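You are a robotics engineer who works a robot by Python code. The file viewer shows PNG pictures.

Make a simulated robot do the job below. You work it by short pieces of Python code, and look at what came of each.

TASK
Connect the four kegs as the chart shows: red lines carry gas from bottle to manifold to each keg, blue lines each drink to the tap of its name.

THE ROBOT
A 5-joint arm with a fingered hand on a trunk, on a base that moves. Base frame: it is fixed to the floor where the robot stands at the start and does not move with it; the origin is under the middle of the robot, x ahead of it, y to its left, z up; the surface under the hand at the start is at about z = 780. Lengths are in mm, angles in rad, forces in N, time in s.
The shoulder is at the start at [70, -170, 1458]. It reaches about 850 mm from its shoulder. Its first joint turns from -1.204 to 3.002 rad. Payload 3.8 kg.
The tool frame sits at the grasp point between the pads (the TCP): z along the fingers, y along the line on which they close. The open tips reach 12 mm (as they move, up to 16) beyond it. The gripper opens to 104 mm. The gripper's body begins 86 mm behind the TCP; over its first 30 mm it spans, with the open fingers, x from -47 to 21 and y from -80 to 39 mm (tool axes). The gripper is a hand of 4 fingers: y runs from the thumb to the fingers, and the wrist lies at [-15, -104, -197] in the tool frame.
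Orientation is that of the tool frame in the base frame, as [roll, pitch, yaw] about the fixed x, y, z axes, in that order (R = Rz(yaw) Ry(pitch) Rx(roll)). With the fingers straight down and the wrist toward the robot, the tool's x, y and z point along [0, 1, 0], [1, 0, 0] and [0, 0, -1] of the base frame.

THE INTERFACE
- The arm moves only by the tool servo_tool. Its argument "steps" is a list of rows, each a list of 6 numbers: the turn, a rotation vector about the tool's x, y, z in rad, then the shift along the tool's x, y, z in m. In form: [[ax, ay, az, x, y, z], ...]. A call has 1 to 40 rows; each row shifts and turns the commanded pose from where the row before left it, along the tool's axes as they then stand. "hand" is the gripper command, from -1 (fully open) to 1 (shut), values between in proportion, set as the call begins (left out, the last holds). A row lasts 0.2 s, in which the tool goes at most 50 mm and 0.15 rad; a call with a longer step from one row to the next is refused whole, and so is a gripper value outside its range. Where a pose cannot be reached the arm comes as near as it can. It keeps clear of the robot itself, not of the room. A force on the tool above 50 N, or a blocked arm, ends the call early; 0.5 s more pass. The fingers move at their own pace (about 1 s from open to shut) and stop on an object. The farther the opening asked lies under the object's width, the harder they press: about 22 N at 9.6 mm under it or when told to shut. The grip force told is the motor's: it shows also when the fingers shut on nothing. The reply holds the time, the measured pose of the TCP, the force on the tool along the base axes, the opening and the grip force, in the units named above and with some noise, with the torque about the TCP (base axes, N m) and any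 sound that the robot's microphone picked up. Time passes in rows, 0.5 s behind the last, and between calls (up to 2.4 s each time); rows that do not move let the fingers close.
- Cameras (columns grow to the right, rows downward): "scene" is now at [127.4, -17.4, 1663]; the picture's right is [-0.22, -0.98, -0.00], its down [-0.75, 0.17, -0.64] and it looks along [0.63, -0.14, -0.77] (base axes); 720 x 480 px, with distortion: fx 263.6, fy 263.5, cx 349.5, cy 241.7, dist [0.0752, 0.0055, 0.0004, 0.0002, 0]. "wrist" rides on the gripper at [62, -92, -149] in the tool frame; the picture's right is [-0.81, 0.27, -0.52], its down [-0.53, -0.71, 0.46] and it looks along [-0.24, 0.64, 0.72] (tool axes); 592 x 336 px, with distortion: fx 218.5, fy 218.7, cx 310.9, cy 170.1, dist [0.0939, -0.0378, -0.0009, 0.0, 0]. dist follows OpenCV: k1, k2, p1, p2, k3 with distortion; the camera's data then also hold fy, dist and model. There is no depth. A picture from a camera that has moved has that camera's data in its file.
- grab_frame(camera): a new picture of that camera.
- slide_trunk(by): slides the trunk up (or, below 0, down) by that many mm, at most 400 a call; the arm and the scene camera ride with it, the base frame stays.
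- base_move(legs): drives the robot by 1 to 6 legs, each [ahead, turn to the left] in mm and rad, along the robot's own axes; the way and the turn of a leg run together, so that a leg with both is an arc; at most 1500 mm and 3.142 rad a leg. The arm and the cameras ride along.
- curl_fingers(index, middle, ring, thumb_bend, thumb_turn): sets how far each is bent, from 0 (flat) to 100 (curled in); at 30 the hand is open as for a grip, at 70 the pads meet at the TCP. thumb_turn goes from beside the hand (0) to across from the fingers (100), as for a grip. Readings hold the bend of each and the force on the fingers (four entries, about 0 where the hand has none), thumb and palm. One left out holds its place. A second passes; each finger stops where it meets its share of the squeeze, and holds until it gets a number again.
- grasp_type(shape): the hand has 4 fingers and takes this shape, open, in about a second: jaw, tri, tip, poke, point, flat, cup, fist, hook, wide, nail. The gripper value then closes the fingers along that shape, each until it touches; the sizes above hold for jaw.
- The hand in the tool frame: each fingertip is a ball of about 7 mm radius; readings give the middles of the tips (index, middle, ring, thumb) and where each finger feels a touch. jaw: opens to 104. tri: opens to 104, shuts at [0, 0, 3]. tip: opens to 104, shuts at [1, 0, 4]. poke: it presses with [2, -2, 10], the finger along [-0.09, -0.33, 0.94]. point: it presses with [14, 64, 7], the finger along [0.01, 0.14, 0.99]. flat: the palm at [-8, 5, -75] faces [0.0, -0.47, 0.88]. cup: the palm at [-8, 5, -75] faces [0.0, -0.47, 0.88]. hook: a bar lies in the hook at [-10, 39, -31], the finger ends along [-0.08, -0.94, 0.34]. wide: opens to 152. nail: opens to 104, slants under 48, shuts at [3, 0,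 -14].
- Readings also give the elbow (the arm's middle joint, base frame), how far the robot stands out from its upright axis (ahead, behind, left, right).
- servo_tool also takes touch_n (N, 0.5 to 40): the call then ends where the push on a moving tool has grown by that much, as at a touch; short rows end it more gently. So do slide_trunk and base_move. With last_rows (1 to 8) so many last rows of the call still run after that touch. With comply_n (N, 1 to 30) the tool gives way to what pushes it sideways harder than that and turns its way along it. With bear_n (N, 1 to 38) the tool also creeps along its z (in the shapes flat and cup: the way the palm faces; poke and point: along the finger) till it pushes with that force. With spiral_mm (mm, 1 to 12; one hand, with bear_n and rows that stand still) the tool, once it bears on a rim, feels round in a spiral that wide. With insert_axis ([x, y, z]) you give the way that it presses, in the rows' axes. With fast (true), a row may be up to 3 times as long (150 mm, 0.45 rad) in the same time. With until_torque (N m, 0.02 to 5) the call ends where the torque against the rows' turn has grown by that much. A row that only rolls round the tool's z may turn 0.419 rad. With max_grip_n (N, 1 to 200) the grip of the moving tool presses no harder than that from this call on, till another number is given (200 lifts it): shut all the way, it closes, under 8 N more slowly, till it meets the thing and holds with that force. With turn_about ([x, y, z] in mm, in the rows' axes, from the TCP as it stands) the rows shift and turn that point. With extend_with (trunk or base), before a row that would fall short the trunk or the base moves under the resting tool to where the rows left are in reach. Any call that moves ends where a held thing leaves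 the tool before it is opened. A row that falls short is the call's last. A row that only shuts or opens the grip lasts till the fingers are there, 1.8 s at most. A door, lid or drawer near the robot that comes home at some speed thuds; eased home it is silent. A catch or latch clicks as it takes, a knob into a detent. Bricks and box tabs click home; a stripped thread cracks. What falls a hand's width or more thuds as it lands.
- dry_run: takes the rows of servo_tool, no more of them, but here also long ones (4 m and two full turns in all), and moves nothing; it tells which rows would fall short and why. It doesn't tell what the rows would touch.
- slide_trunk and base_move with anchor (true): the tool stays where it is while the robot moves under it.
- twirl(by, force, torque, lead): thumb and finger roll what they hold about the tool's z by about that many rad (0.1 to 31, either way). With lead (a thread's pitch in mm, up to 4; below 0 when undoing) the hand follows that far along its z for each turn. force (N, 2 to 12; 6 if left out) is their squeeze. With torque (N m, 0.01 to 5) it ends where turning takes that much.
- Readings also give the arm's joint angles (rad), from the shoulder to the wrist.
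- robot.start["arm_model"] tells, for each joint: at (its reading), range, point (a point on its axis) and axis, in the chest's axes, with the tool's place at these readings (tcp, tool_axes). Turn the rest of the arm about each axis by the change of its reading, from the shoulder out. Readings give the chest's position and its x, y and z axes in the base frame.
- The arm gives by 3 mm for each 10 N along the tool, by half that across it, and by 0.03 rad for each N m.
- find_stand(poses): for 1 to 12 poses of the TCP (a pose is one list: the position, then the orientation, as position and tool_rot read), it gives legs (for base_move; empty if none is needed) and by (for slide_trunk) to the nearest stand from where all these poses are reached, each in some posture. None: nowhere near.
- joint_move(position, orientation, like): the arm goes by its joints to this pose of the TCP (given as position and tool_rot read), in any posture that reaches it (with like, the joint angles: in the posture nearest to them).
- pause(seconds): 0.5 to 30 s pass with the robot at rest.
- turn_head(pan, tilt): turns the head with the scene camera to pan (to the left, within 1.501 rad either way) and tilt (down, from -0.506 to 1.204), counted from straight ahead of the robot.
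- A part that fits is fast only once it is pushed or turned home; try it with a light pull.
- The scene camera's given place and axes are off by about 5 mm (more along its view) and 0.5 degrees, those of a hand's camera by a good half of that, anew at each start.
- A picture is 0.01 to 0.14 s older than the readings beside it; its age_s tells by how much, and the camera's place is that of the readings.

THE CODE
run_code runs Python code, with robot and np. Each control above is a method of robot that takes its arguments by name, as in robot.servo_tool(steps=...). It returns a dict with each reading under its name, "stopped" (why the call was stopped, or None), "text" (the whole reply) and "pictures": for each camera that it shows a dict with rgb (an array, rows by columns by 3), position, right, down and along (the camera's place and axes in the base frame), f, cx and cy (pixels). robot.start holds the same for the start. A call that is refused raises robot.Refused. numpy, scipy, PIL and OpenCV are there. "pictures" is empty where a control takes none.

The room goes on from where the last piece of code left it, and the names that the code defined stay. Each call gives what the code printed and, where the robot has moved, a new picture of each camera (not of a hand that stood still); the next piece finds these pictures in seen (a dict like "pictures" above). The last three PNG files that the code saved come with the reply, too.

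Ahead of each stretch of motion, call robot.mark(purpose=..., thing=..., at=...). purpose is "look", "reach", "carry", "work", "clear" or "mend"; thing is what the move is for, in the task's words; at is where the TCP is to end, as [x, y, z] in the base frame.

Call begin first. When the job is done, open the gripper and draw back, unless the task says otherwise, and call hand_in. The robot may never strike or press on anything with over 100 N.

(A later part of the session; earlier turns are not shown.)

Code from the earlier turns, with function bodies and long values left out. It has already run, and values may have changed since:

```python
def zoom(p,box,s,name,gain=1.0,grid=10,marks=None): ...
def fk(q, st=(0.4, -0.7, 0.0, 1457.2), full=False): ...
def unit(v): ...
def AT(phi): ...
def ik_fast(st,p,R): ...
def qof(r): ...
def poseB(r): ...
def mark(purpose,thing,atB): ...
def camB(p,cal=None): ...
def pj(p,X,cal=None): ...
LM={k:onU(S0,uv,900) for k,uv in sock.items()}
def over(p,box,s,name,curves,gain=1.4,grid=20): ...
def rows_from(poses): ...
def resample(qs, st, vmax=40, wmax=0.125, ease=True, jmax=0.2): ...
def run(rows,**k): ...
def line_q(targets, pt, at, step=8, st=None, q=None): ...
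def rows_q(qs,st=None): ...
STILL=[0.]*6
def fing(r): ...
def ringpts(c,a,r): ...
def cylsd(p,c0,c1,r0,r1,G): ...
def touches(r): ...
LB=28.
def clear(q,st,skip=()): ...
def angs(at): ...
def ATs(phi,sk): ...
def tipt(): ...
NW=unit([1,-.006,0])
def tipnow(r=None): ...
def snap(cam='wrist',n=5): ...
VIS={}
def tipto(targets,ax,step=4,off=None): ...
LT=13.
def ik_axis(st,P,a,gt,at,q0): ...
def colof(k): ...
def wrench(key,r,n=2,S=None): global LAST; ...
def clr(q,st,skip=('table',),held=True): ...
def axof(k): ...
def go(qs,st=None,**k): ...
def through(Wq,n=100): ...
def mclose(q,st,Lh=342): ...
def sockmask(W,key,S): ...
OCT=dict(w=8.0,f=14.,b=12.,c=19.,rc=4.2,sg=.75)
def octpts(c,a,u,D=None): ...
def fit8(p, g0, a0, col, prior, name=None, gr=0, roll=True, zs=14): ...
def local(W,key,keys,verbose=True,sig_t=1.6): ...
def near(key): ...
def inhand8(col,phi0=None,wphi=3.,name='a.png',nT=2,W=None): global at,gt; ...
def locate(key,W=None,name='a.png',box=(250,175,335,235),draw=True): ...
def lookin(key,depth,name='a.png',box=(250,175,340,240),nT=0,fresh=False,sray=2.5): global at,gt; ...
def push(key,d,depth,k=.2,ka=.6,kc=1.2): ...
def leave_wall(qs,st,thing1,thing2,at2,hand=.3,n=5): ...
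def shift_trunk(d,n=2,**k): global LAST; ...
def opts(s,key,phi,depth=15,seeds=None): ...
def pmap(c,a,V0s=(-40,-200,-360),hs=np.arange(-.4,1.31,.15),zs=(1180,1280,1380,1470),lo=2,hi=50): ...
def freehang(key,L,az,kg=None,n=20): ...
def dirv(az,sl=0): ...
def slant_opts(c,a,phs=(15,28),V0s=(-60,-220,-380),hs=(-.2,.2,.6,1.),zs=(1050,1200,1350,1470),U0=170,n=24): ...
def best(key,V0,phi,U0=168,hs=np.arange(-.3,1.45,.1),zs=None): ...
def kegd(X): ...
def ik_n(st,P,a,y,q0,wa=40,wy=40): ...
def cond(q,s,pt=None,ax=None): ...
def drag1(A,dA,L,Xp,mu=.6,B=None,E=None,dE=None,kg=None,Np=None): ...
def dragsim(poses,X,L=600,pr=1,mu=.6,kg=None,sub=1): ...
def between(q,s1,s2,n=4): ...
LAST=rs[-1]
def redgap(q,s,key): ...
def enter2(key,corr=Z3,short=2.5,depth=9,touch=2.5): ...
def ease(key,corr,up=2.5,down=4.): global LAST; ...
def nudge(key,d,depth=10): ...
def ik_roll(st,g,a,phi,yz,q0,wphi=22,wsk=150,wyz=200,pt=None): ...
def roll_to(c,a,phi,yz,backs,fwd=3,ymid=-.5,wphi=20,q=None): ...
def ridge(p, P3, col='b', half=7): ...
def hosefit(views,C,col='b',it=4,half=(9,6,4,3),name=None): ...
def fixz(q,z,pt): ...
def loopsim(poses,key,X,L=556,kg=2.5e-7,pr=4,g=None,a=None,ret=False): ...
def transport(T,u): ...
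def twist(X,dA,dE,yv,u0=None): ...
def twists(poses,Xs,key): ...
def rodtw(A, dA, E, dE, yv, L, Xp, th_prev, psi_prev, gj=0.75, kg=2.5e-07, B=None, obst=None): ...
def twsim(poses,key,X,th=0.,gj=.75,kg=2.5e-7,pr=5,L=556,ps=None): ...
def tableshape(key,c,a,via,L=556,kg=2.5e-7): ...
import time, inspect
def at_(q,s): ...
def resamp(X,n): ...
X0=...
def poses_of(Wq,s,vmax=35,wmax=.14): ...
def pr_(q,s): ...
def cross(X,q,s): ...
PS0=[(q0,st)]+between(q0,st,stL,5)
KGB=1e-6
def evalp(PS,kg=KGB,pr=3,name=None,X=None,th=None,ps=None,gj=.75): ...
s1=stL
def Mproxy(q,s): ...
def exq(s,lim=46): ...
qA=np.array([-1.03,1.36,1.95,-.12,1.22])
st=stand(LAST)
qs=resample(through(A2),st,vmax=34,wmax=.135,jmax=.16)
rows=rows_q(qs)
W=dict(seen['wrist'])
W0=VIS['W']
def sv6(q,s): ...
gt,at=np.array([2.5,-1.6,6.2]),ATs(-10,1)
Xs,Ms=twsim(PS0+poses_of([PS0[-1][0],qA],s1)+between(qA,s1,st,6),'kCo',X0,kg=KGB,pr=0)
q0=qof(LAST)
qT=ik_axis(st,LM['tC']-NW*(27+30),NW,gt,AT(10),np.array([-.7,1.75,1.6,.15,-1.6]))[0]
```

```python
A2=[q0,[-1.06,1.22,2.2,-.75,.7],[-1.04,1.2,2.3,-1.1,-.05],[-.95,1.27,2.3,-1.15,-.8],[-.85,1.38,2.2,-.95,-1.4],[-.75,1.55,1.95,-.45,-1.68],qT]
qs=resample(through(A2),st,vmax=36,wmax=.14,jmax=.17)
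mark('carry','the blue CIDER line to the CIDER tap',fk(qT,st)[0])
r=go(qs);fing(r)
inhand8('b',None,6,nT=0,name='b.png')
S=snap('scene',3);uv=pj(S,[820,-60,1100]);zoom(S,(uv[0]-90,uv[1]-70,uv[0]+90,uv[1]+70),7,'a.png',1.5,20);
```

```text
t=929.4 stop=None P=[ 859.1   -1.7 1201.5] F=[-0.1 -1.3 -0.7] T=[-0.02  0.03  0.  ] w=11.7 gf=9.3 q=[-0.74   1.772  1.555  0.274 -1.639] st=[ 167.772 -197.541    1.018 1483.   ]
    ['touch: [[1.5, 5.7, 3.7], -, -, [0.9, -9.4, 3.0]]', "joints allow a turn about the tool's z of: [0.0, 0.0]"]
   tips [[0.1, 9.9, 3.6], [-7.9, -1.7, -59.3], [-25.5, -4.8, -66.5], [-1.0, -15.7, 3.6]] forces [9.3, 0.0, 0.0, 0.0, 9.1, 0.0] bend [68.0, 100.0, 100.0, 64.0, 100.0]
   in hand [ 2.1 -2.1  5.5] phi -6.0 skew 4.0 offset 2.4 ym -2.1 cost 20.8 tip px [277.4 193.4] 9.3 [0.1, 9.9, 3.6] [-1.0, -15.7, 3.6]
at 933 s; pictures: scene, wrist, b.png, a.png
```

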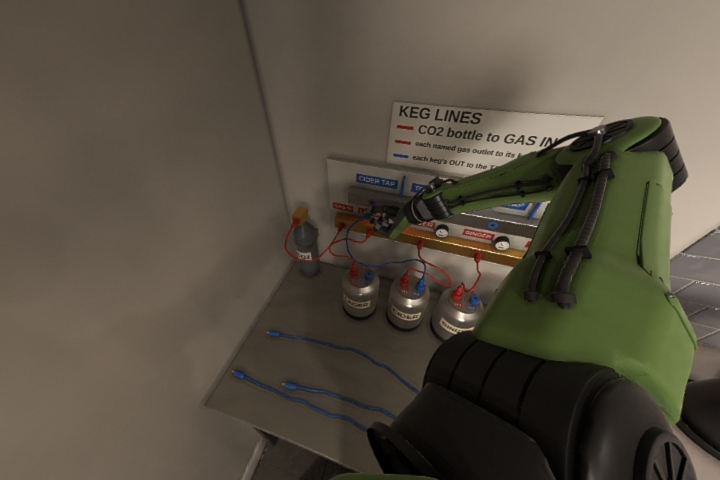

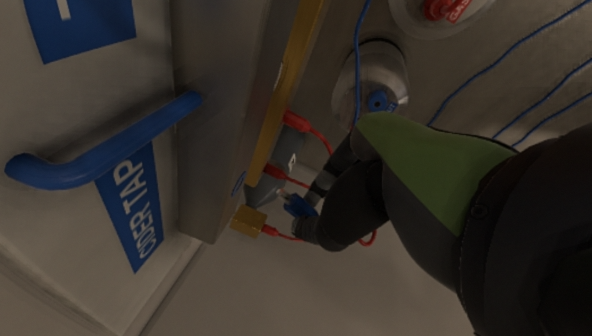

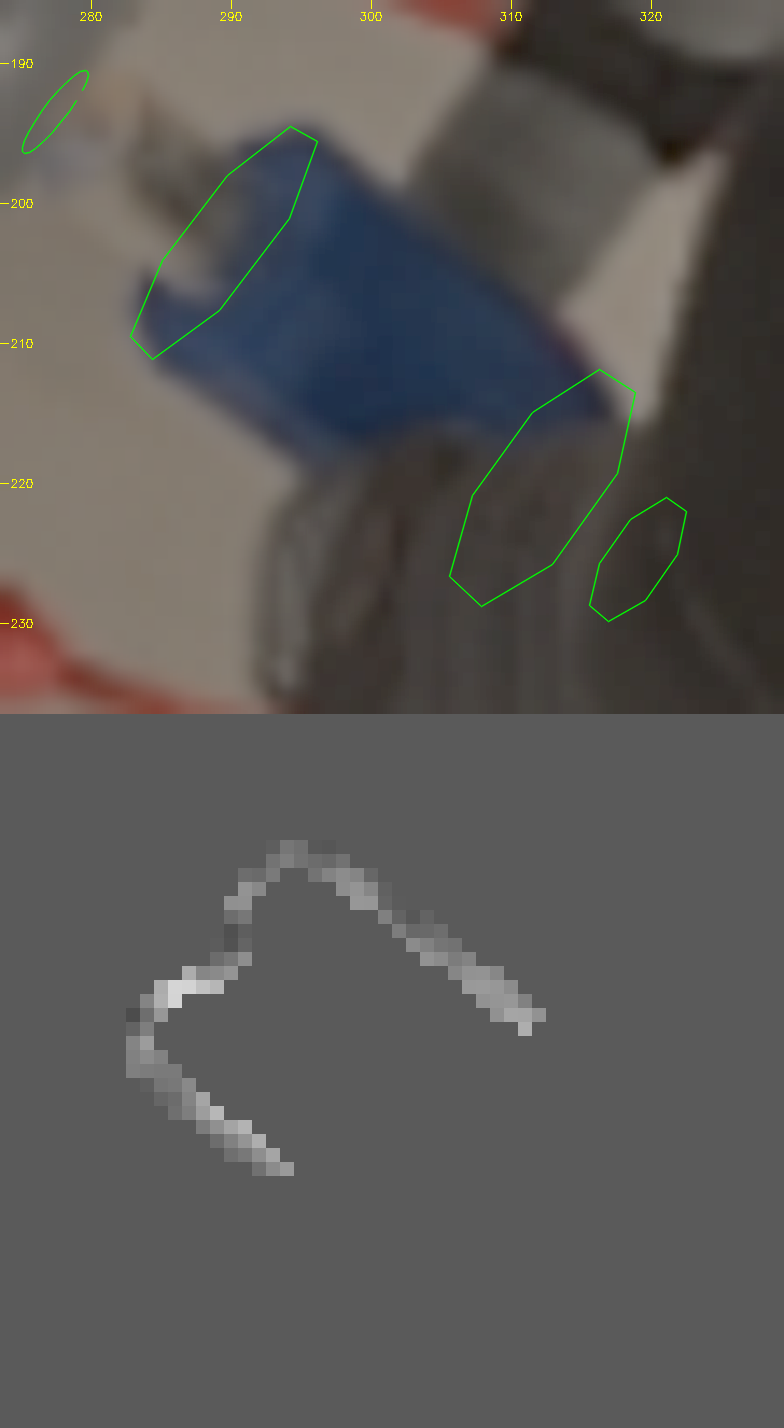

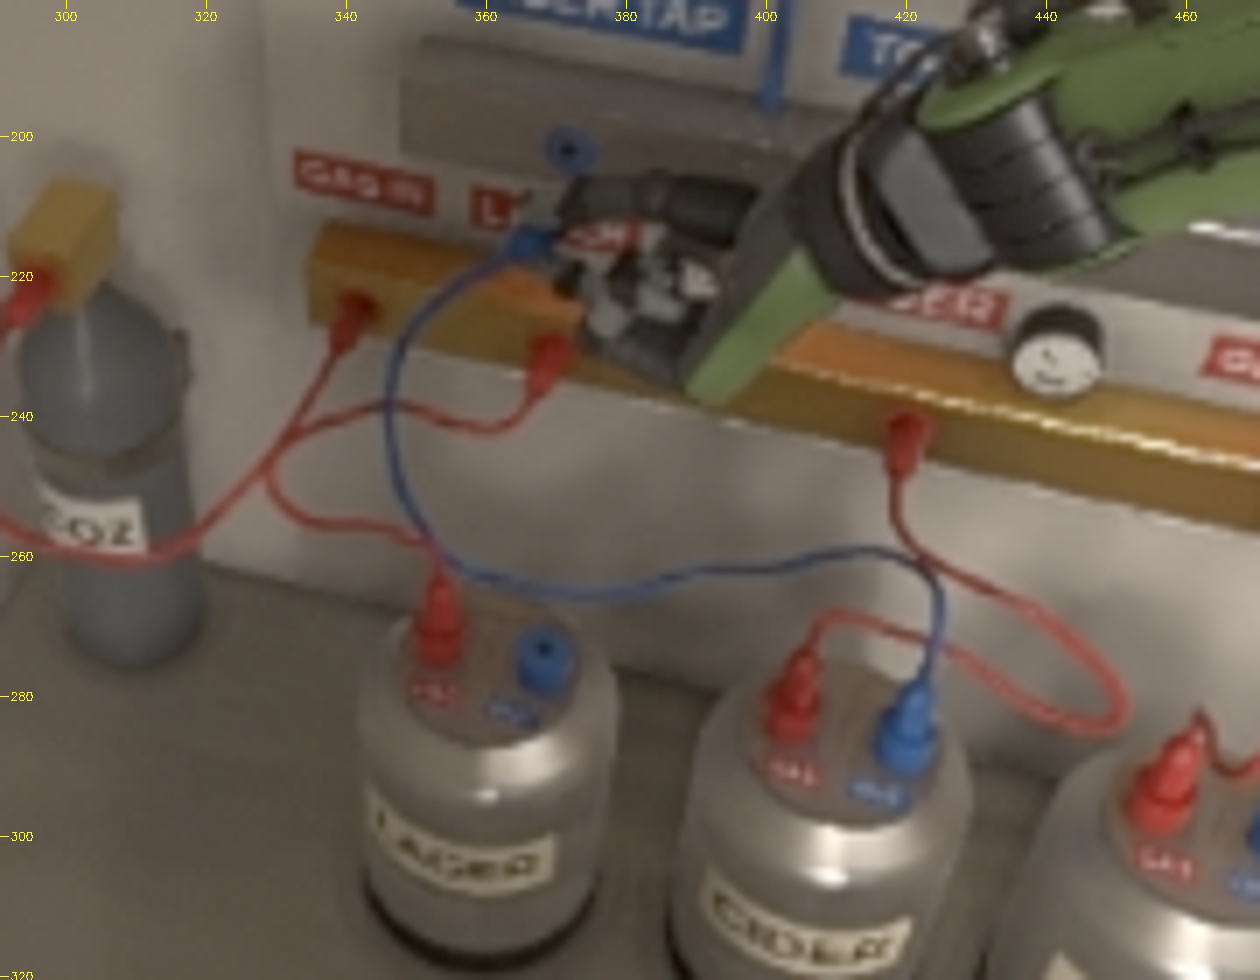

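```python
W=snap(n=6);VIS['W']=W
g0,a0=gt.copy(),at.copy()
for ph in (-8,-18):
    g_,a_=fit8(W,[1.5,-2.2,5.5],ATs(ph,2),'b',lambda g,a:[(g[1]+2.2)/.25],'b.png');print(g_.round(1),angs(a_),round(fit8.cost,1),pj(W,W['pose'][0]+W['pose'][1]@(g_+a_*27)).round(1))
zoom(W,(225,165,325,235),12,'a.png',2.0,5);print(LAST['time_s'])
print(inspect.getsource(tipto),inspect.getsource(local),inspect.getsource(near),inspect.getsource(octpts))
```

```text
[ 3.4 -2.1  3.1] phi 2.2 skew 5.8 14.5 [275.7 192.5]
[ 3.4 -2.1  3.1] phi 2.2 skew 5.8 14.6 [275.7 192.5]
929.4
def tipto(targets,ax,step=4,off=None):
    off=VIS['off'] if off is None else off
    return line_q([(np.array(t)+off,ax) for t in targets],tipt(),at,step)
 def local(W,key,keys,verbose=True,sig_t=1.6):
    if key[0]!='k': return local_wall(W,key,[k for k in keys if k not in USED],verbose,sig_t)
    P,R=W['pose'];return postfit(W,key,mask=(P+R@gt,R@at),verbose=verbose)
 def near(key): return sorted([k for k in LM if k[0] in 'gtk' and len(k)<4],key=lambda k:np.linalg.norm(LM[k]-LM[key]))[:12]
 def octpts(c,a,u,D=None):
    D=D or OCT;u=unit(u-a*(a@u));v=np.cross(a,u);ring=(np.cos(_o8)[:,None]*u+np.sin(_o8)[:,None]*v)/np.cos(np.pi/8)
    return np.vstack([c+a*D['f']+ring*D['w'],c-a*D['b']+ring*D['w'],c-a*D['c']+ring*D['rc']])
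at 936 s; pictures: b.png, a.png
```

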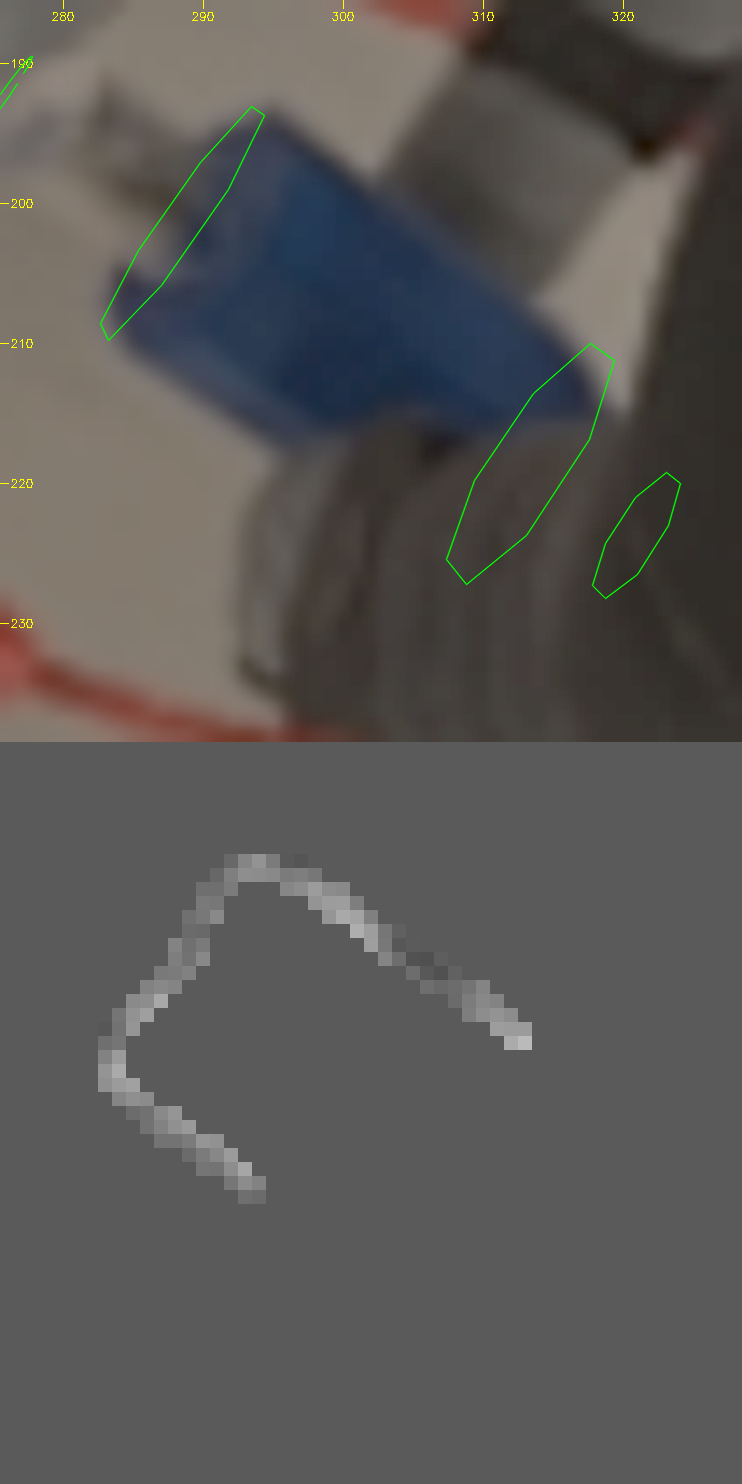

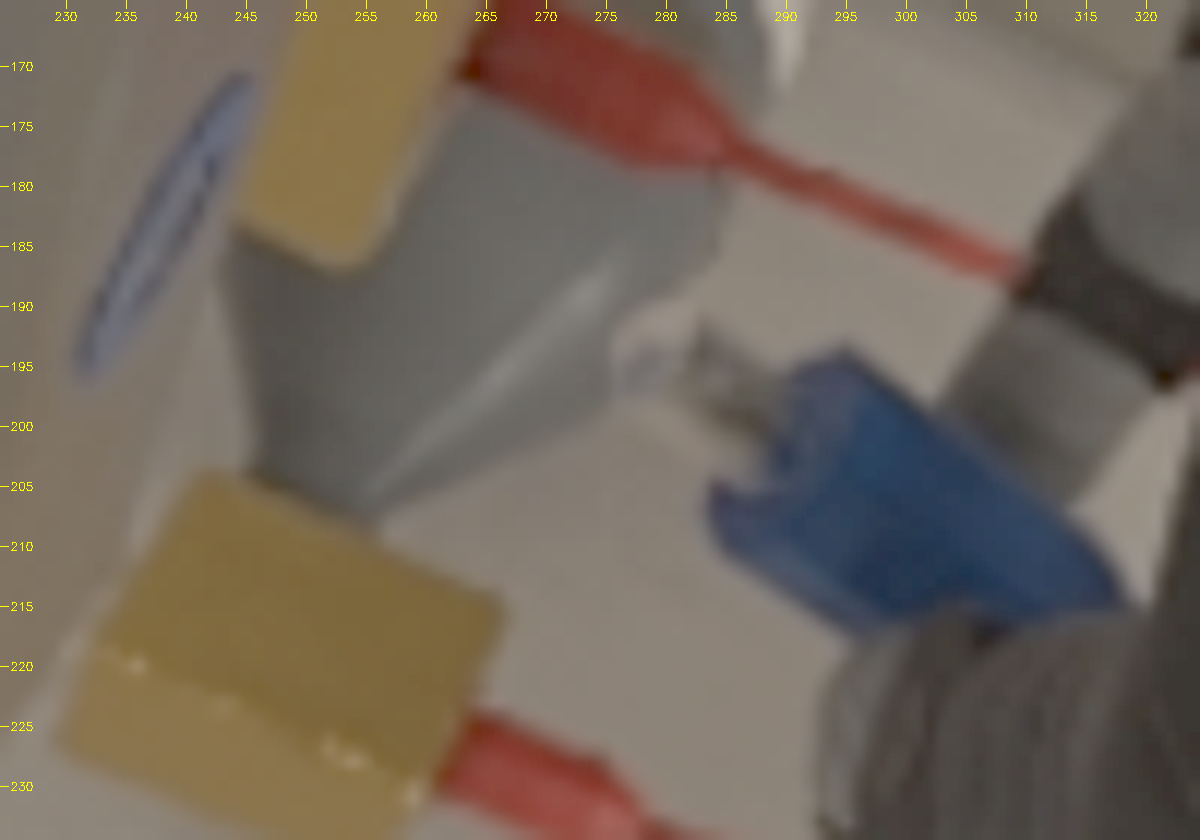

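```python
P,R=W['pose']
def tipmask(W,g,a,grow=1.5):
    P,R=W['pose'];c=P+R@g;aa=R@a
    return lambda G:(cylsd(W,c+aa*11,c+aa*26,4,4,G)<grow).astype(float)
g_,a_=np.array([2.5,-2.1,5.5]),ATs(-10,1.5)
for it in range(2):
    W['xm']=tipmask(W,g_,a_)
    pr=lambda g,a:np.r_[(g[1]+2.2)/.25,(pj(W,P+R@(g+a*27))-[277.3,193.2])/.7,np.degrees(np.arcsin(a[1]))/3]
    g_,a_=fit8(W,g_,a_,'b',pr,'b.png');print(g_.round(1),angs(a_),round(fit8.cost,1),pj(W,P+R@(g_+a_*27)).round(1),np.sqrt(np.diag(fit8.cov)).round(2))
gt,at=g_,a_
locate('tC',W,box=(225,165,325,235))
print(OCT,LB,LT)
X=octpts(P+R@gt+LM['tC']-VIS['S'],R@at,R[:,1]);uv=pj(S,X.mean(0));b=(int(uv[0])-15,int(uv[1])-18,int(uv[0])+15,int(uv[1])+14)
over(S,b,24,'c.png',[X[list(range(i,i+8))+[i]] for i in(0,8,16)]+[ringpts(LM['tC'],NW,12)],1.6,5);
```

```text
[ 2.8 -2.   3.2] phi -5.4 skew 1.0 12.8 [276.9 193.3] [0.19 0.24 0.38 1.53 0.99 0.35]
[ 3.  -2.1  3.2] phi -5.3 skew 1.2 13.0 [276.8 193.2] [0.16 0.24 0.38 1.47 0.99 0.31]
   local [0.  1.  0.7] {'kLo': ([-0.7, 1.2], 0.98)}
   tip-sock [-31.8  -9.2   0.2] along -7.7 across -5.4 axis [ 0.962 -0.273  0.011] ray [ 0.15  0.8  -0.58] local [0.  1.  0.7]
{'w': 7.9, 'f': 14.0, 'b': 12.1, 'c': 20.3, 'rc': 4.1, 'sg': 1.25} 28.0 13.0
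at 936 s; pictures: b.png, a.png, c.png
```

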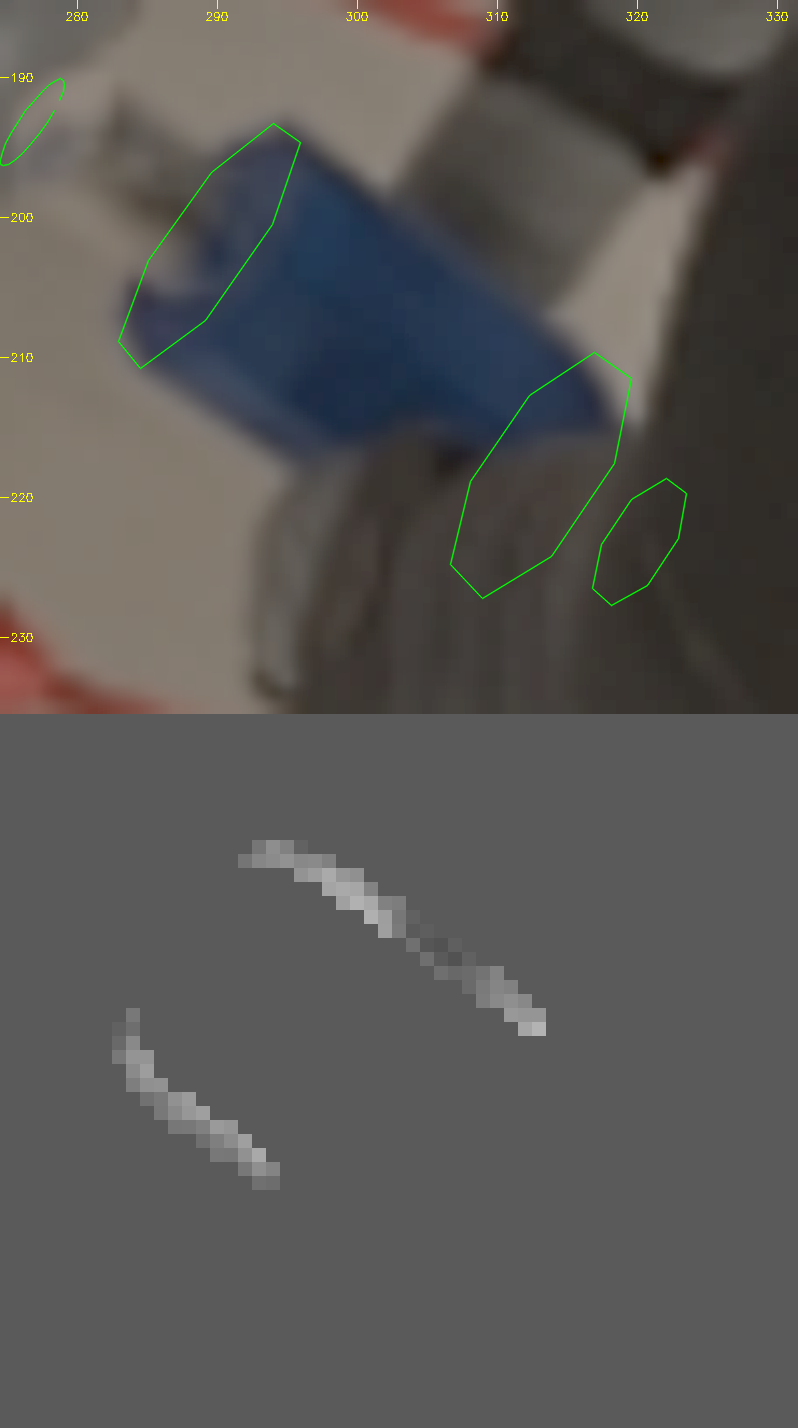

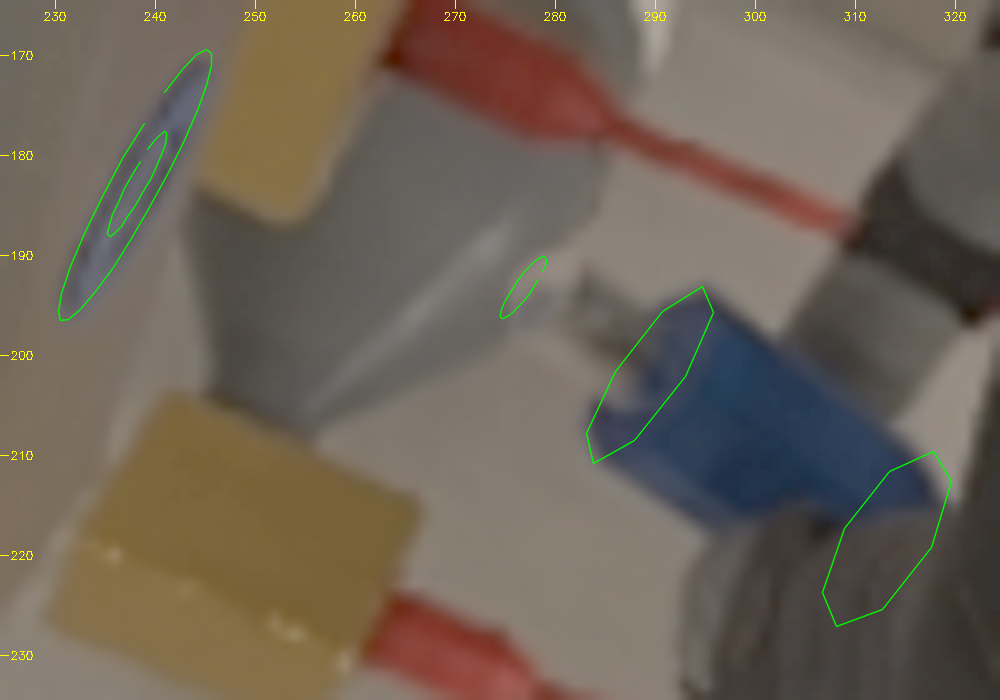

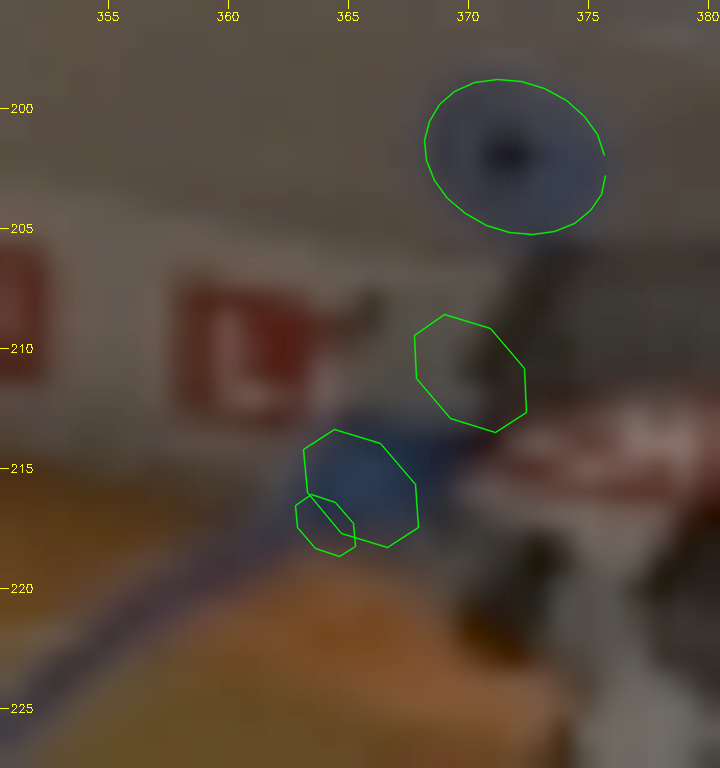

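```python
AH=ATs(10,1)
def tipto2(targets,ax,ah,step=4): return line_q([(np.array(t)+VIS['off'],ax) for t in targets],tipt(),ah,step)
qs=tipto2([LM['tC']-NW*4],NW,AH,6);print(qs[-1].round(2),clr(qs[-1],st))
mark('work','the blue CIDER plug into the CIDER tap',fk(qs[-1],st)[0]+NW*15)
r=run(rows_q(qs));fing(r)
def inhand9(tippx=None,name='b.png',n=5,wsk=3):
    global gt,at
    W=snap(n=n);VIS['W']=W;P,R=W['pose'];tp=np.array(LAST['fingertips']);ym=(tp[0][1]+tp[3][1])/2+.5;T=touches(LAST)
    if T and T[0] is not None and T[3] is not None: ym=(ym+(T[0][1]+T[3][1])/2)/2
    g_,a_=gt,at
    for it in range(2):
        W['xm']=tipmask(W,g_,a_)
        g_,a_=fit8(W,g_,a_,'b',lambda g,a:np.r_[(g[1]-ym)/.25,np.degrees(np.arcsin(a[1]))/wsk,[] if tippx is None else (pj(W,P+R@(g+a*27))-tippx)/.7],name)
    gt,at=g_,a_;print('   in hand',gt.round(1),angs(at),'cost',round(fit8.cost,1),'tip px',pj(W,P+R@tipt()).round(1))
inhand9();locate('tC',box=(245,170,325,230))
zoom(VIS['W'],(255,175,305,215),20,'c.png',2.0,5);
```

```text
[-0.87  1.99  1.44  0.32 -1.5 ] (23, 'tapbar', 18)
t=937.5 stop=None P=[ 888.3    5.9 1199.6] F=[-0.3  0.3 -0.4] T=[-0.03  0.02  0.  ] w=11.4 gf=9.9 q=[-0.871  1.986  1.435  0.332 -1.499] st=[ 166.63  -197.284    1.018 1482.4  ]
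    ['touch: [[-0.3, 5.7, 4.0], -, -, [0.8, -9.3, 1.6]]', "joints allow a turn about the tool's z of: [0.0, 0.0]"]
   tips [[1.8, 10.7, 4.0], [-7.9, -1.7, -59.3], [-25.5, -4.8, -66.5], [-0.3, -15.0, 2.6]] forces [9.5, 0.0, 0.0, 0.0, 8.9, 0.1] bend [66.0, 100.0, 100.0, 64.0, 100.0]
   in hand [ 2.6 -1.7  4.4] phi -9.4 skew -0.4 cost 9.3 tip px [277.6 193.6]
   local [0. 0. 0.] {}
   tip-sock [-3.7 -0.6  1.1] along -1.3 across 0.3 axis [ 0.942 -0.315  0.118] ray [ 0.01  0.67 -0.74] local [0. 0. 0.]
at 938 s; pictures: scene, wrist, b.png, a.png, c.png
```

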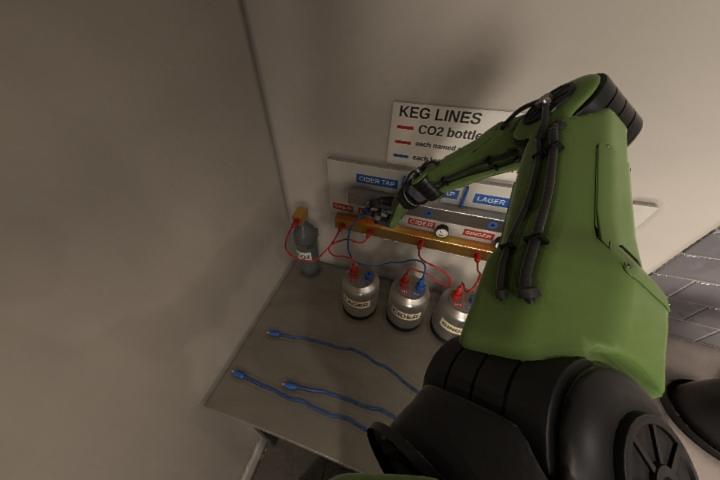

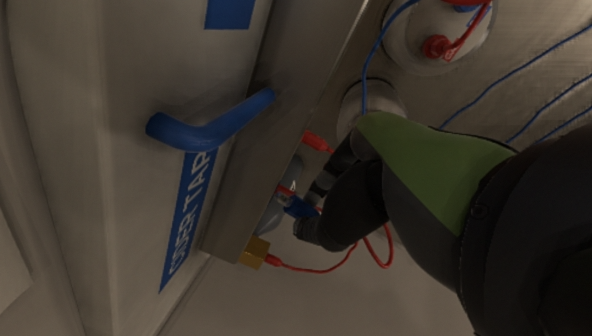

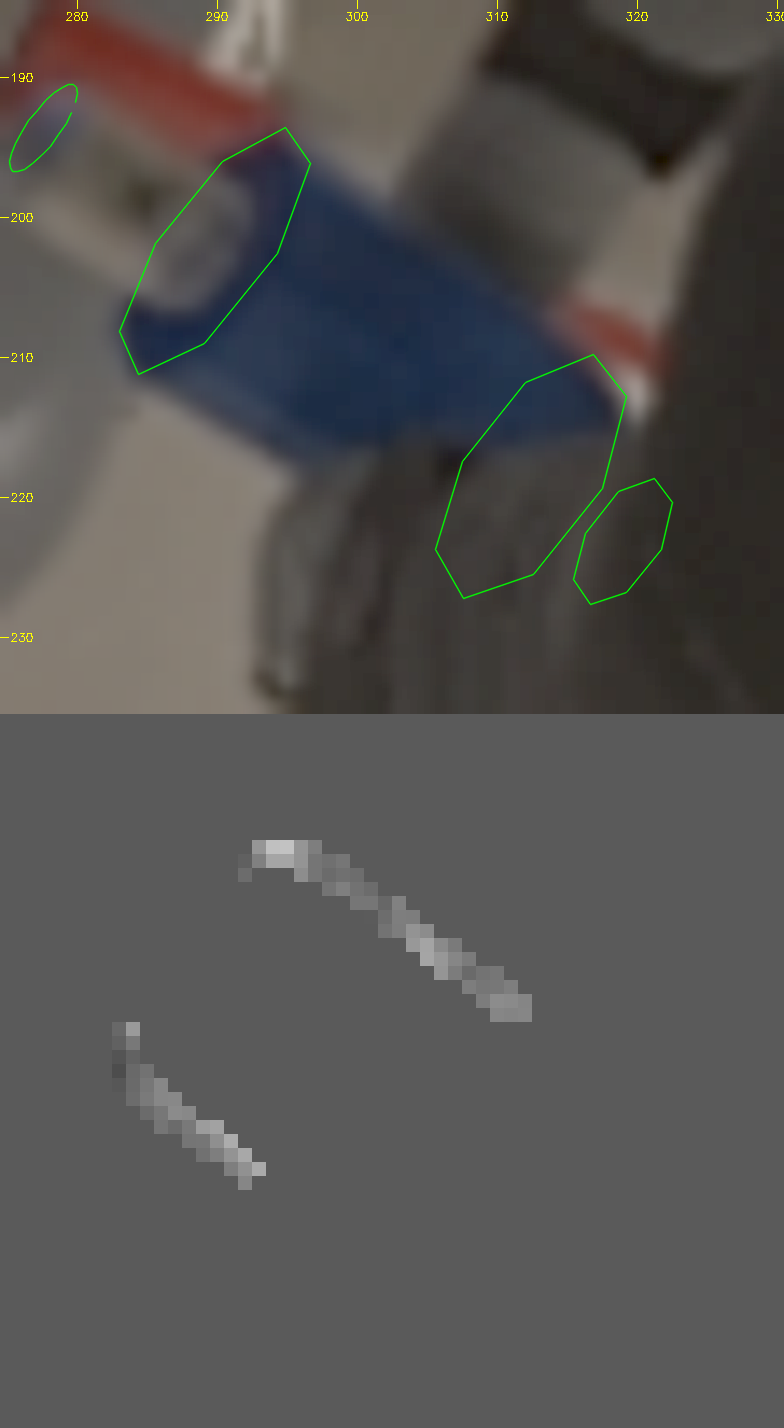

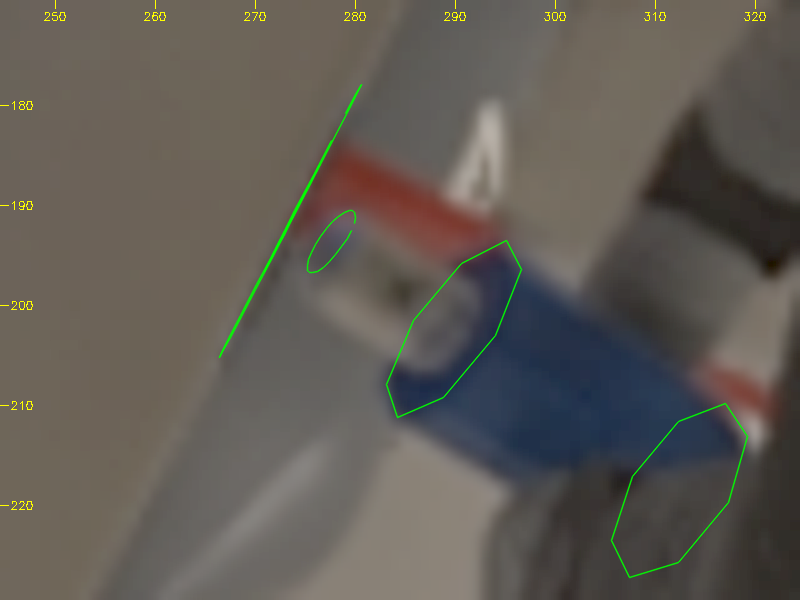

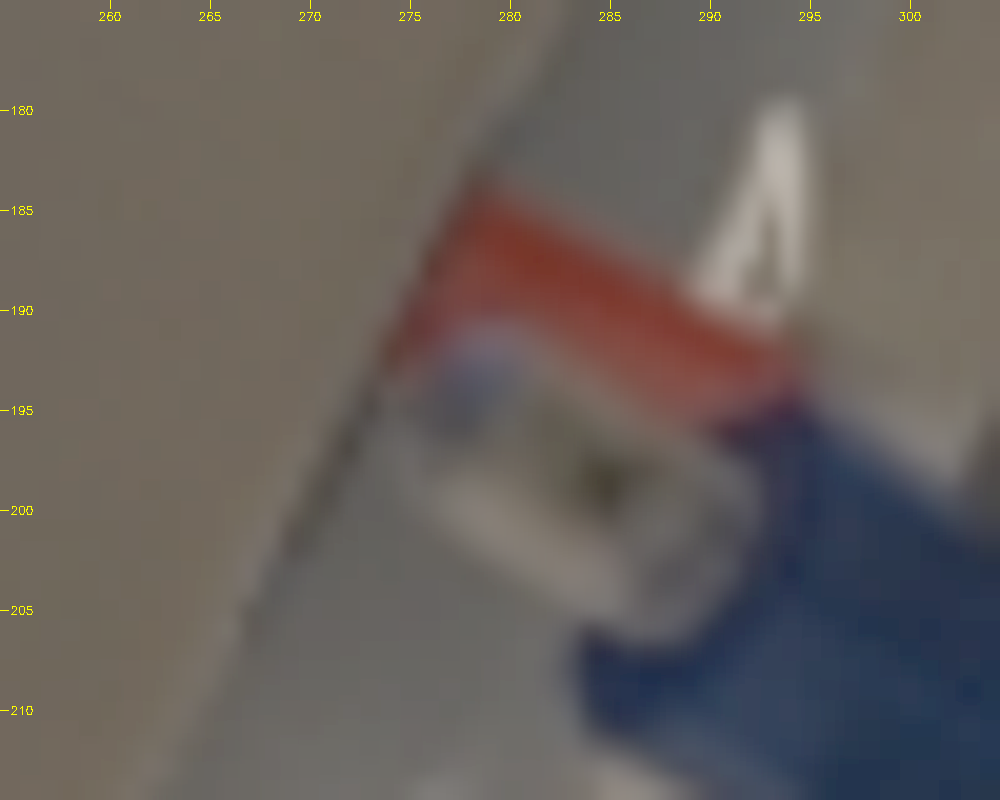

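```python
t0,a0=tipnow();ah=poseB(LAST)[1]@AH
corr=VIS['rd']*1.5
qs=line_q([(t0+corr+NW*1.5,ah),(t0+corr+NW*10.5,ah)],tipt(),AH,1.6)
r=run(rows_q(qs),touch_n=2.5);print('went',(tipnow()[0]-t0).round(1));fing(r)
F,M,h=wrench('tC',r,1,S=LM['tC']);print(F.round(1),M.round(),h)
W=snap(n=4);P,R=W['pose'];X=octpts(P+R@gt,R@at,R[:,1]);over(W,(255,175,335,235),12,'a.png',[X[list(range(i,i+8))+[i]] for i in(0,8)]+[ringpts(LM['tC'],NW,12)],2.,5);
```

```text
t=942.5 stop=stopped in row 6: the force on the tool changed by as much as was asked; the commanded pose now lies on the row's line, as far along as the tool got P=[ 891.5    5.9 1198.3] F=[-1.3 -0.5 -0.5] T=[-0.03  0.03 -0.01] w=11.1 gf=16.5 q=[-0.897  2.016  1.41   0.346 -1.482] st=[ 166.197 -197.843    1.018 1482.4  ]
    ['touch: [[1.5, 5.7, 4.4], -, -, [0.7, -10.3, 3.3]]', "joints allow a turn about the tool's z of: [0.0, 0.0]", "stopped in row 6: the force on the tool changed by as much as was asked; the commanded pose now lies on the row's line, as far along as the tool got"]
went [ 3.2  0.2 -1.1]
   tips [[1.2, 10.0, 3.9], [-7.9, -1.7, -59.3], [-25.5, -4.8, -66.5], [0.7, -14.7, 3.2]] forces [15.1, 0.1, 0.1, 0.1, 14.4, 0.1] bend [68.0, 100.0, 100.0, 65.0, 100.0]
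[-2.  -0.1 -1.2] [-41.  14.  -4.] []
at 943 s; pictures: scene, wrist, a.png
```

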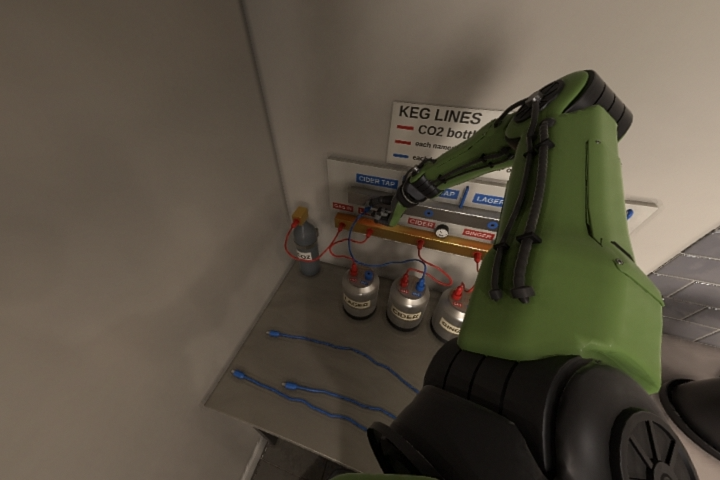

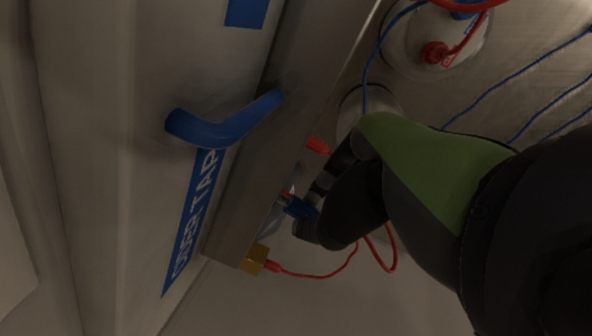

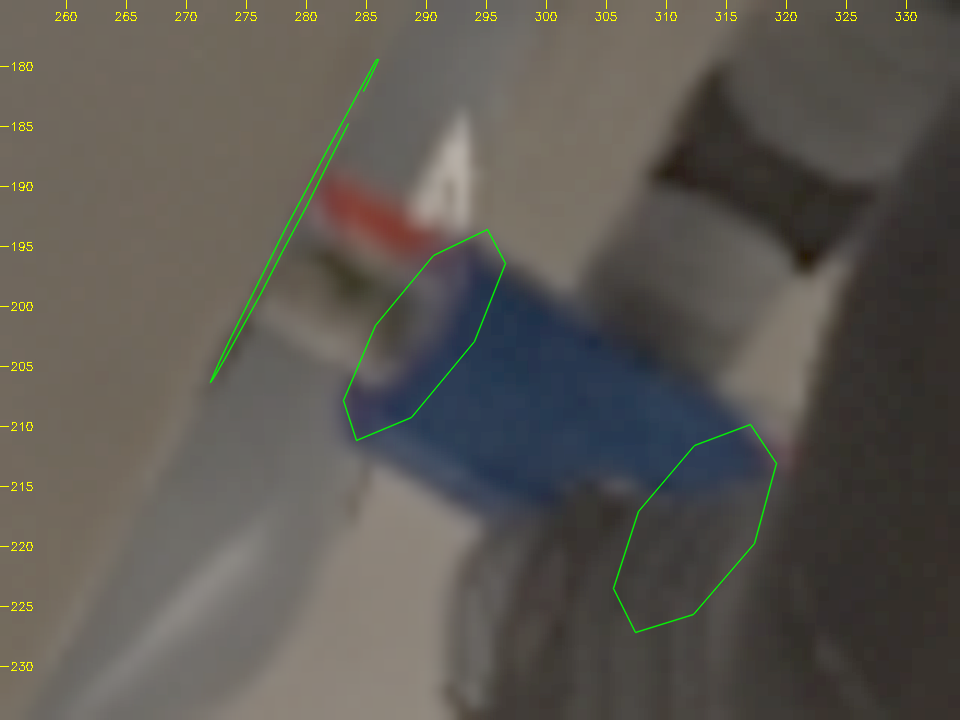

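```python
def lookw(key,depth,S,name='a.png',n=4,sray=2.5,slat=1.2,g0=None,a0=None):
    ax=axof(key);W=snap(n=n);P,R=W['pose'];sockmask(W,key,S);xm0=W['xm'];tp=np.array(LAST['fingertips']);ym=(tp[0][1]+tp[3][1])/2+.5;T=touches(LAST)
    if T and T[0] is not None and T[3] is not None: ym=(ym+(T[0][1]+T[3][1])/2)/2
    St,axt=R.T@(S-P),R.T@ax;ray=unit(S-camB(W)[0]);rd=unit(ray-ax*(ray@ax));rdt=R.T@rd;lt=np.cross(axt,rdt)
    def pr(g,a):
        d=g+a*((St-g)@axt/(a@axt))-St;return [(g[1]-ym)/.4,d@rdt/sray,d@lt/slat,(((g+a*27-St)@axt)-depth)*.3]
    g_,a_=(gt if g0 is None else g0),(at if a0 is None else a0)
    for it in range(2):
        tm=tipmask(W,g_,a_);W['xm']=lambda G:np.maximum(xm0(G),tm(G));g_,a_=fit8(W,g_,a_,colof(key),pr,'b.png')
    c=P+R@g_;a=R@a_;tip=c+a*27;e=-(a-ax*(a@ax))*(27-depth)
    VIS.update(tip=tip,W=W,a=a,S=S,c=c,e=e,rd=rd,lat=np.cross(ax,rd))
    print('   in hand',g_.round(1),angs(a_),'tip-sock',(tip-S).round(1),'lean',e.round(1),'along',round(e@rd,1),'across',round(e@VIS['lat'],1),'cost',round(fit8.cost,1))
    X=octpts(c,a,R[:,1]);over(W,(255,175,335,235),12,name,[X[list(range(i,i+8))+[i]] for i in(0,8)]+[ringpts(S,ax,12)],2.,5);return g_,a_
S_=LM['tC']+[0,1,.7]
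g_,a_=lookw('tC',3,S_)
```

```text
   in hand [ 2.4 -1.7  5.3] phi -10.4 skew -1.7 tip-sock [ 0.4  1.5 -0.6] lean [ 0.   7.5 -3.7] along 7.7 across 3.3 cost 7.1
at 943 s; pictures: b.png, a.png
```

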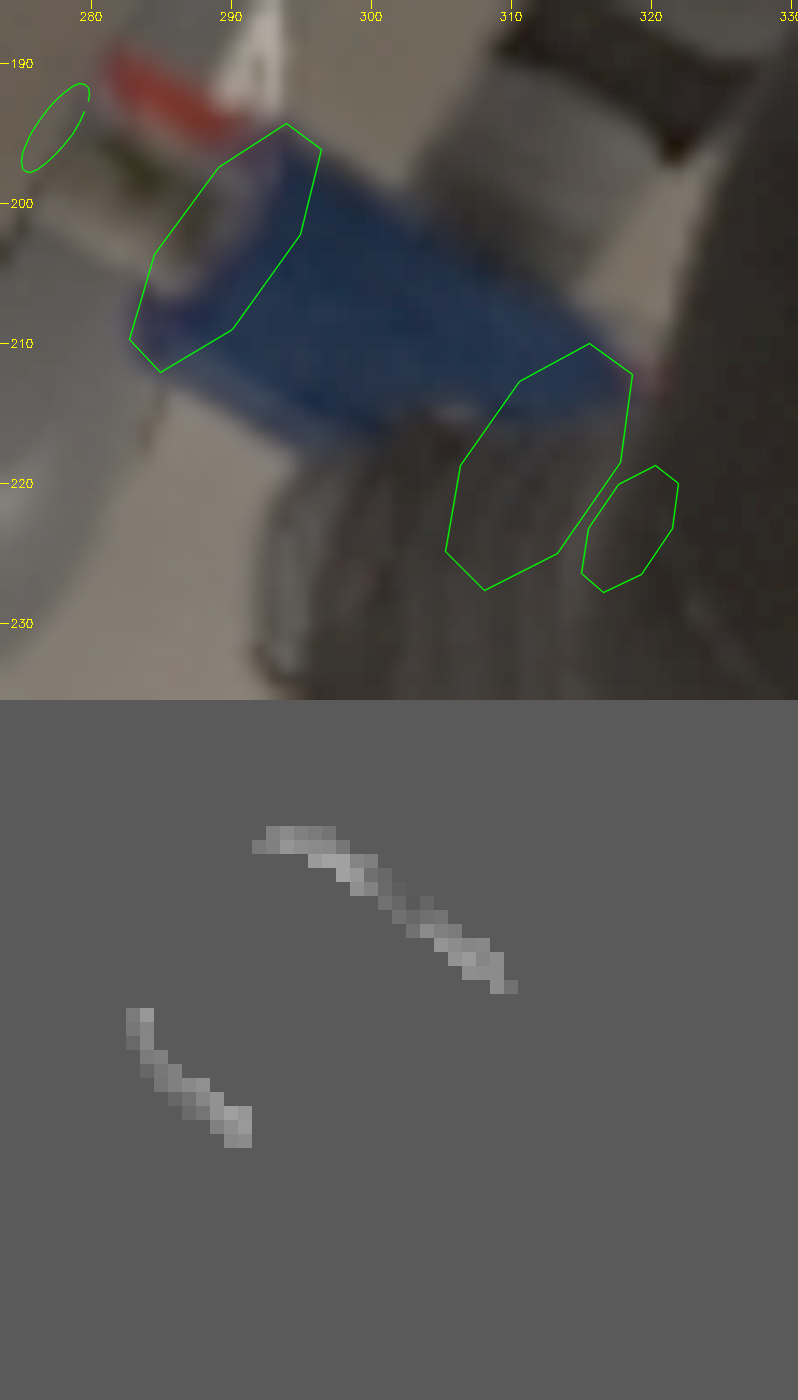

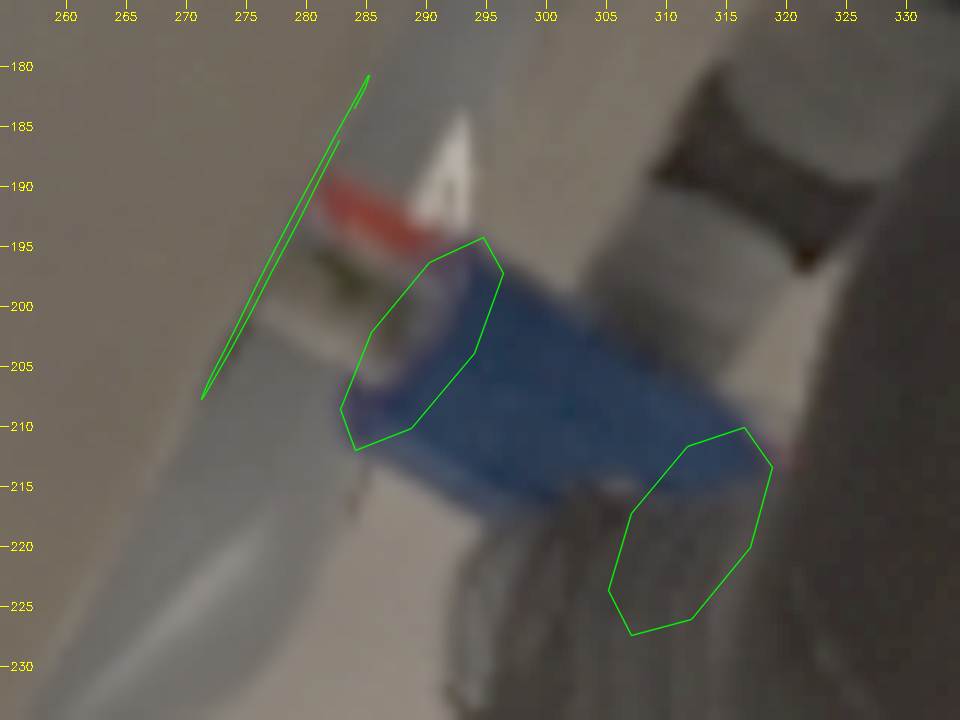

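```python
gt=g_.copy();P,R=poseB(LAST);c0=P+R@gt
d=np.array([2.5,-8.8,3.8]);AH=ATs(14,0)
qs=line_q([(c0+d,NW)],gt,AH,1.5);print(len(qs),qs[-1].round(2),clr(qs[-1],st))
r=run(rows_q(qs)+[STILL]*2,touch_n=6);fing(r)
F,M,h=wrench('tC',r,1,S=S_);print(F.round(1),M.round(),h)
g_,a_=lookw('tC',6,S_,g0=gt,a0=AT(10))
```

```text
8 [-0.84  1.93  1.46  0.27 -1.48] (18, 'tapbar', 18)
t=945.0 stop=None P=[ 894.    -2.7 1201.8] F=[-1.5  0.  -1. ] T=[-0.01  0.01  0.05] w=11.8 gf=9.6 q=[-0.84   1.934  1.463  0.267 -1.484] st=[ 167.736 -198.05     1.018 1482.4  ]
    ['mean force: [-1.68, 0.9, -0.36]', 'touch: [[1.0, 5.5, 2.9], -, -, [2.2, -10.8, 1.5]]', "joints allow a turn about the tool's z of: [0.0, 0.0]"]
   tips [[1.0, 7.1, 1.6], [-8.9, -1.7, -59.2], [-25.5, -4.8, -66.5], [1.9, -12.5, 2.9]] forces [7.9, 0.0, 0.0, 0.1, 7.3, 0.0] bend [70.0, 100.0, 100.0, 65.0, 100.0]
[-1.7  0.2 -0.6] [-16. -18.  13.] []
   in hand [-0.9 -1.8  7.1] phi 9.7 skew -4.6 tip-sock [2.1 0.4 0.7] lean [ 0.   1.1 -2. ] along 2.2 across -0.8 cost 6.2
at 946 s; pictures: scene, wrist, b.png, a.png
```

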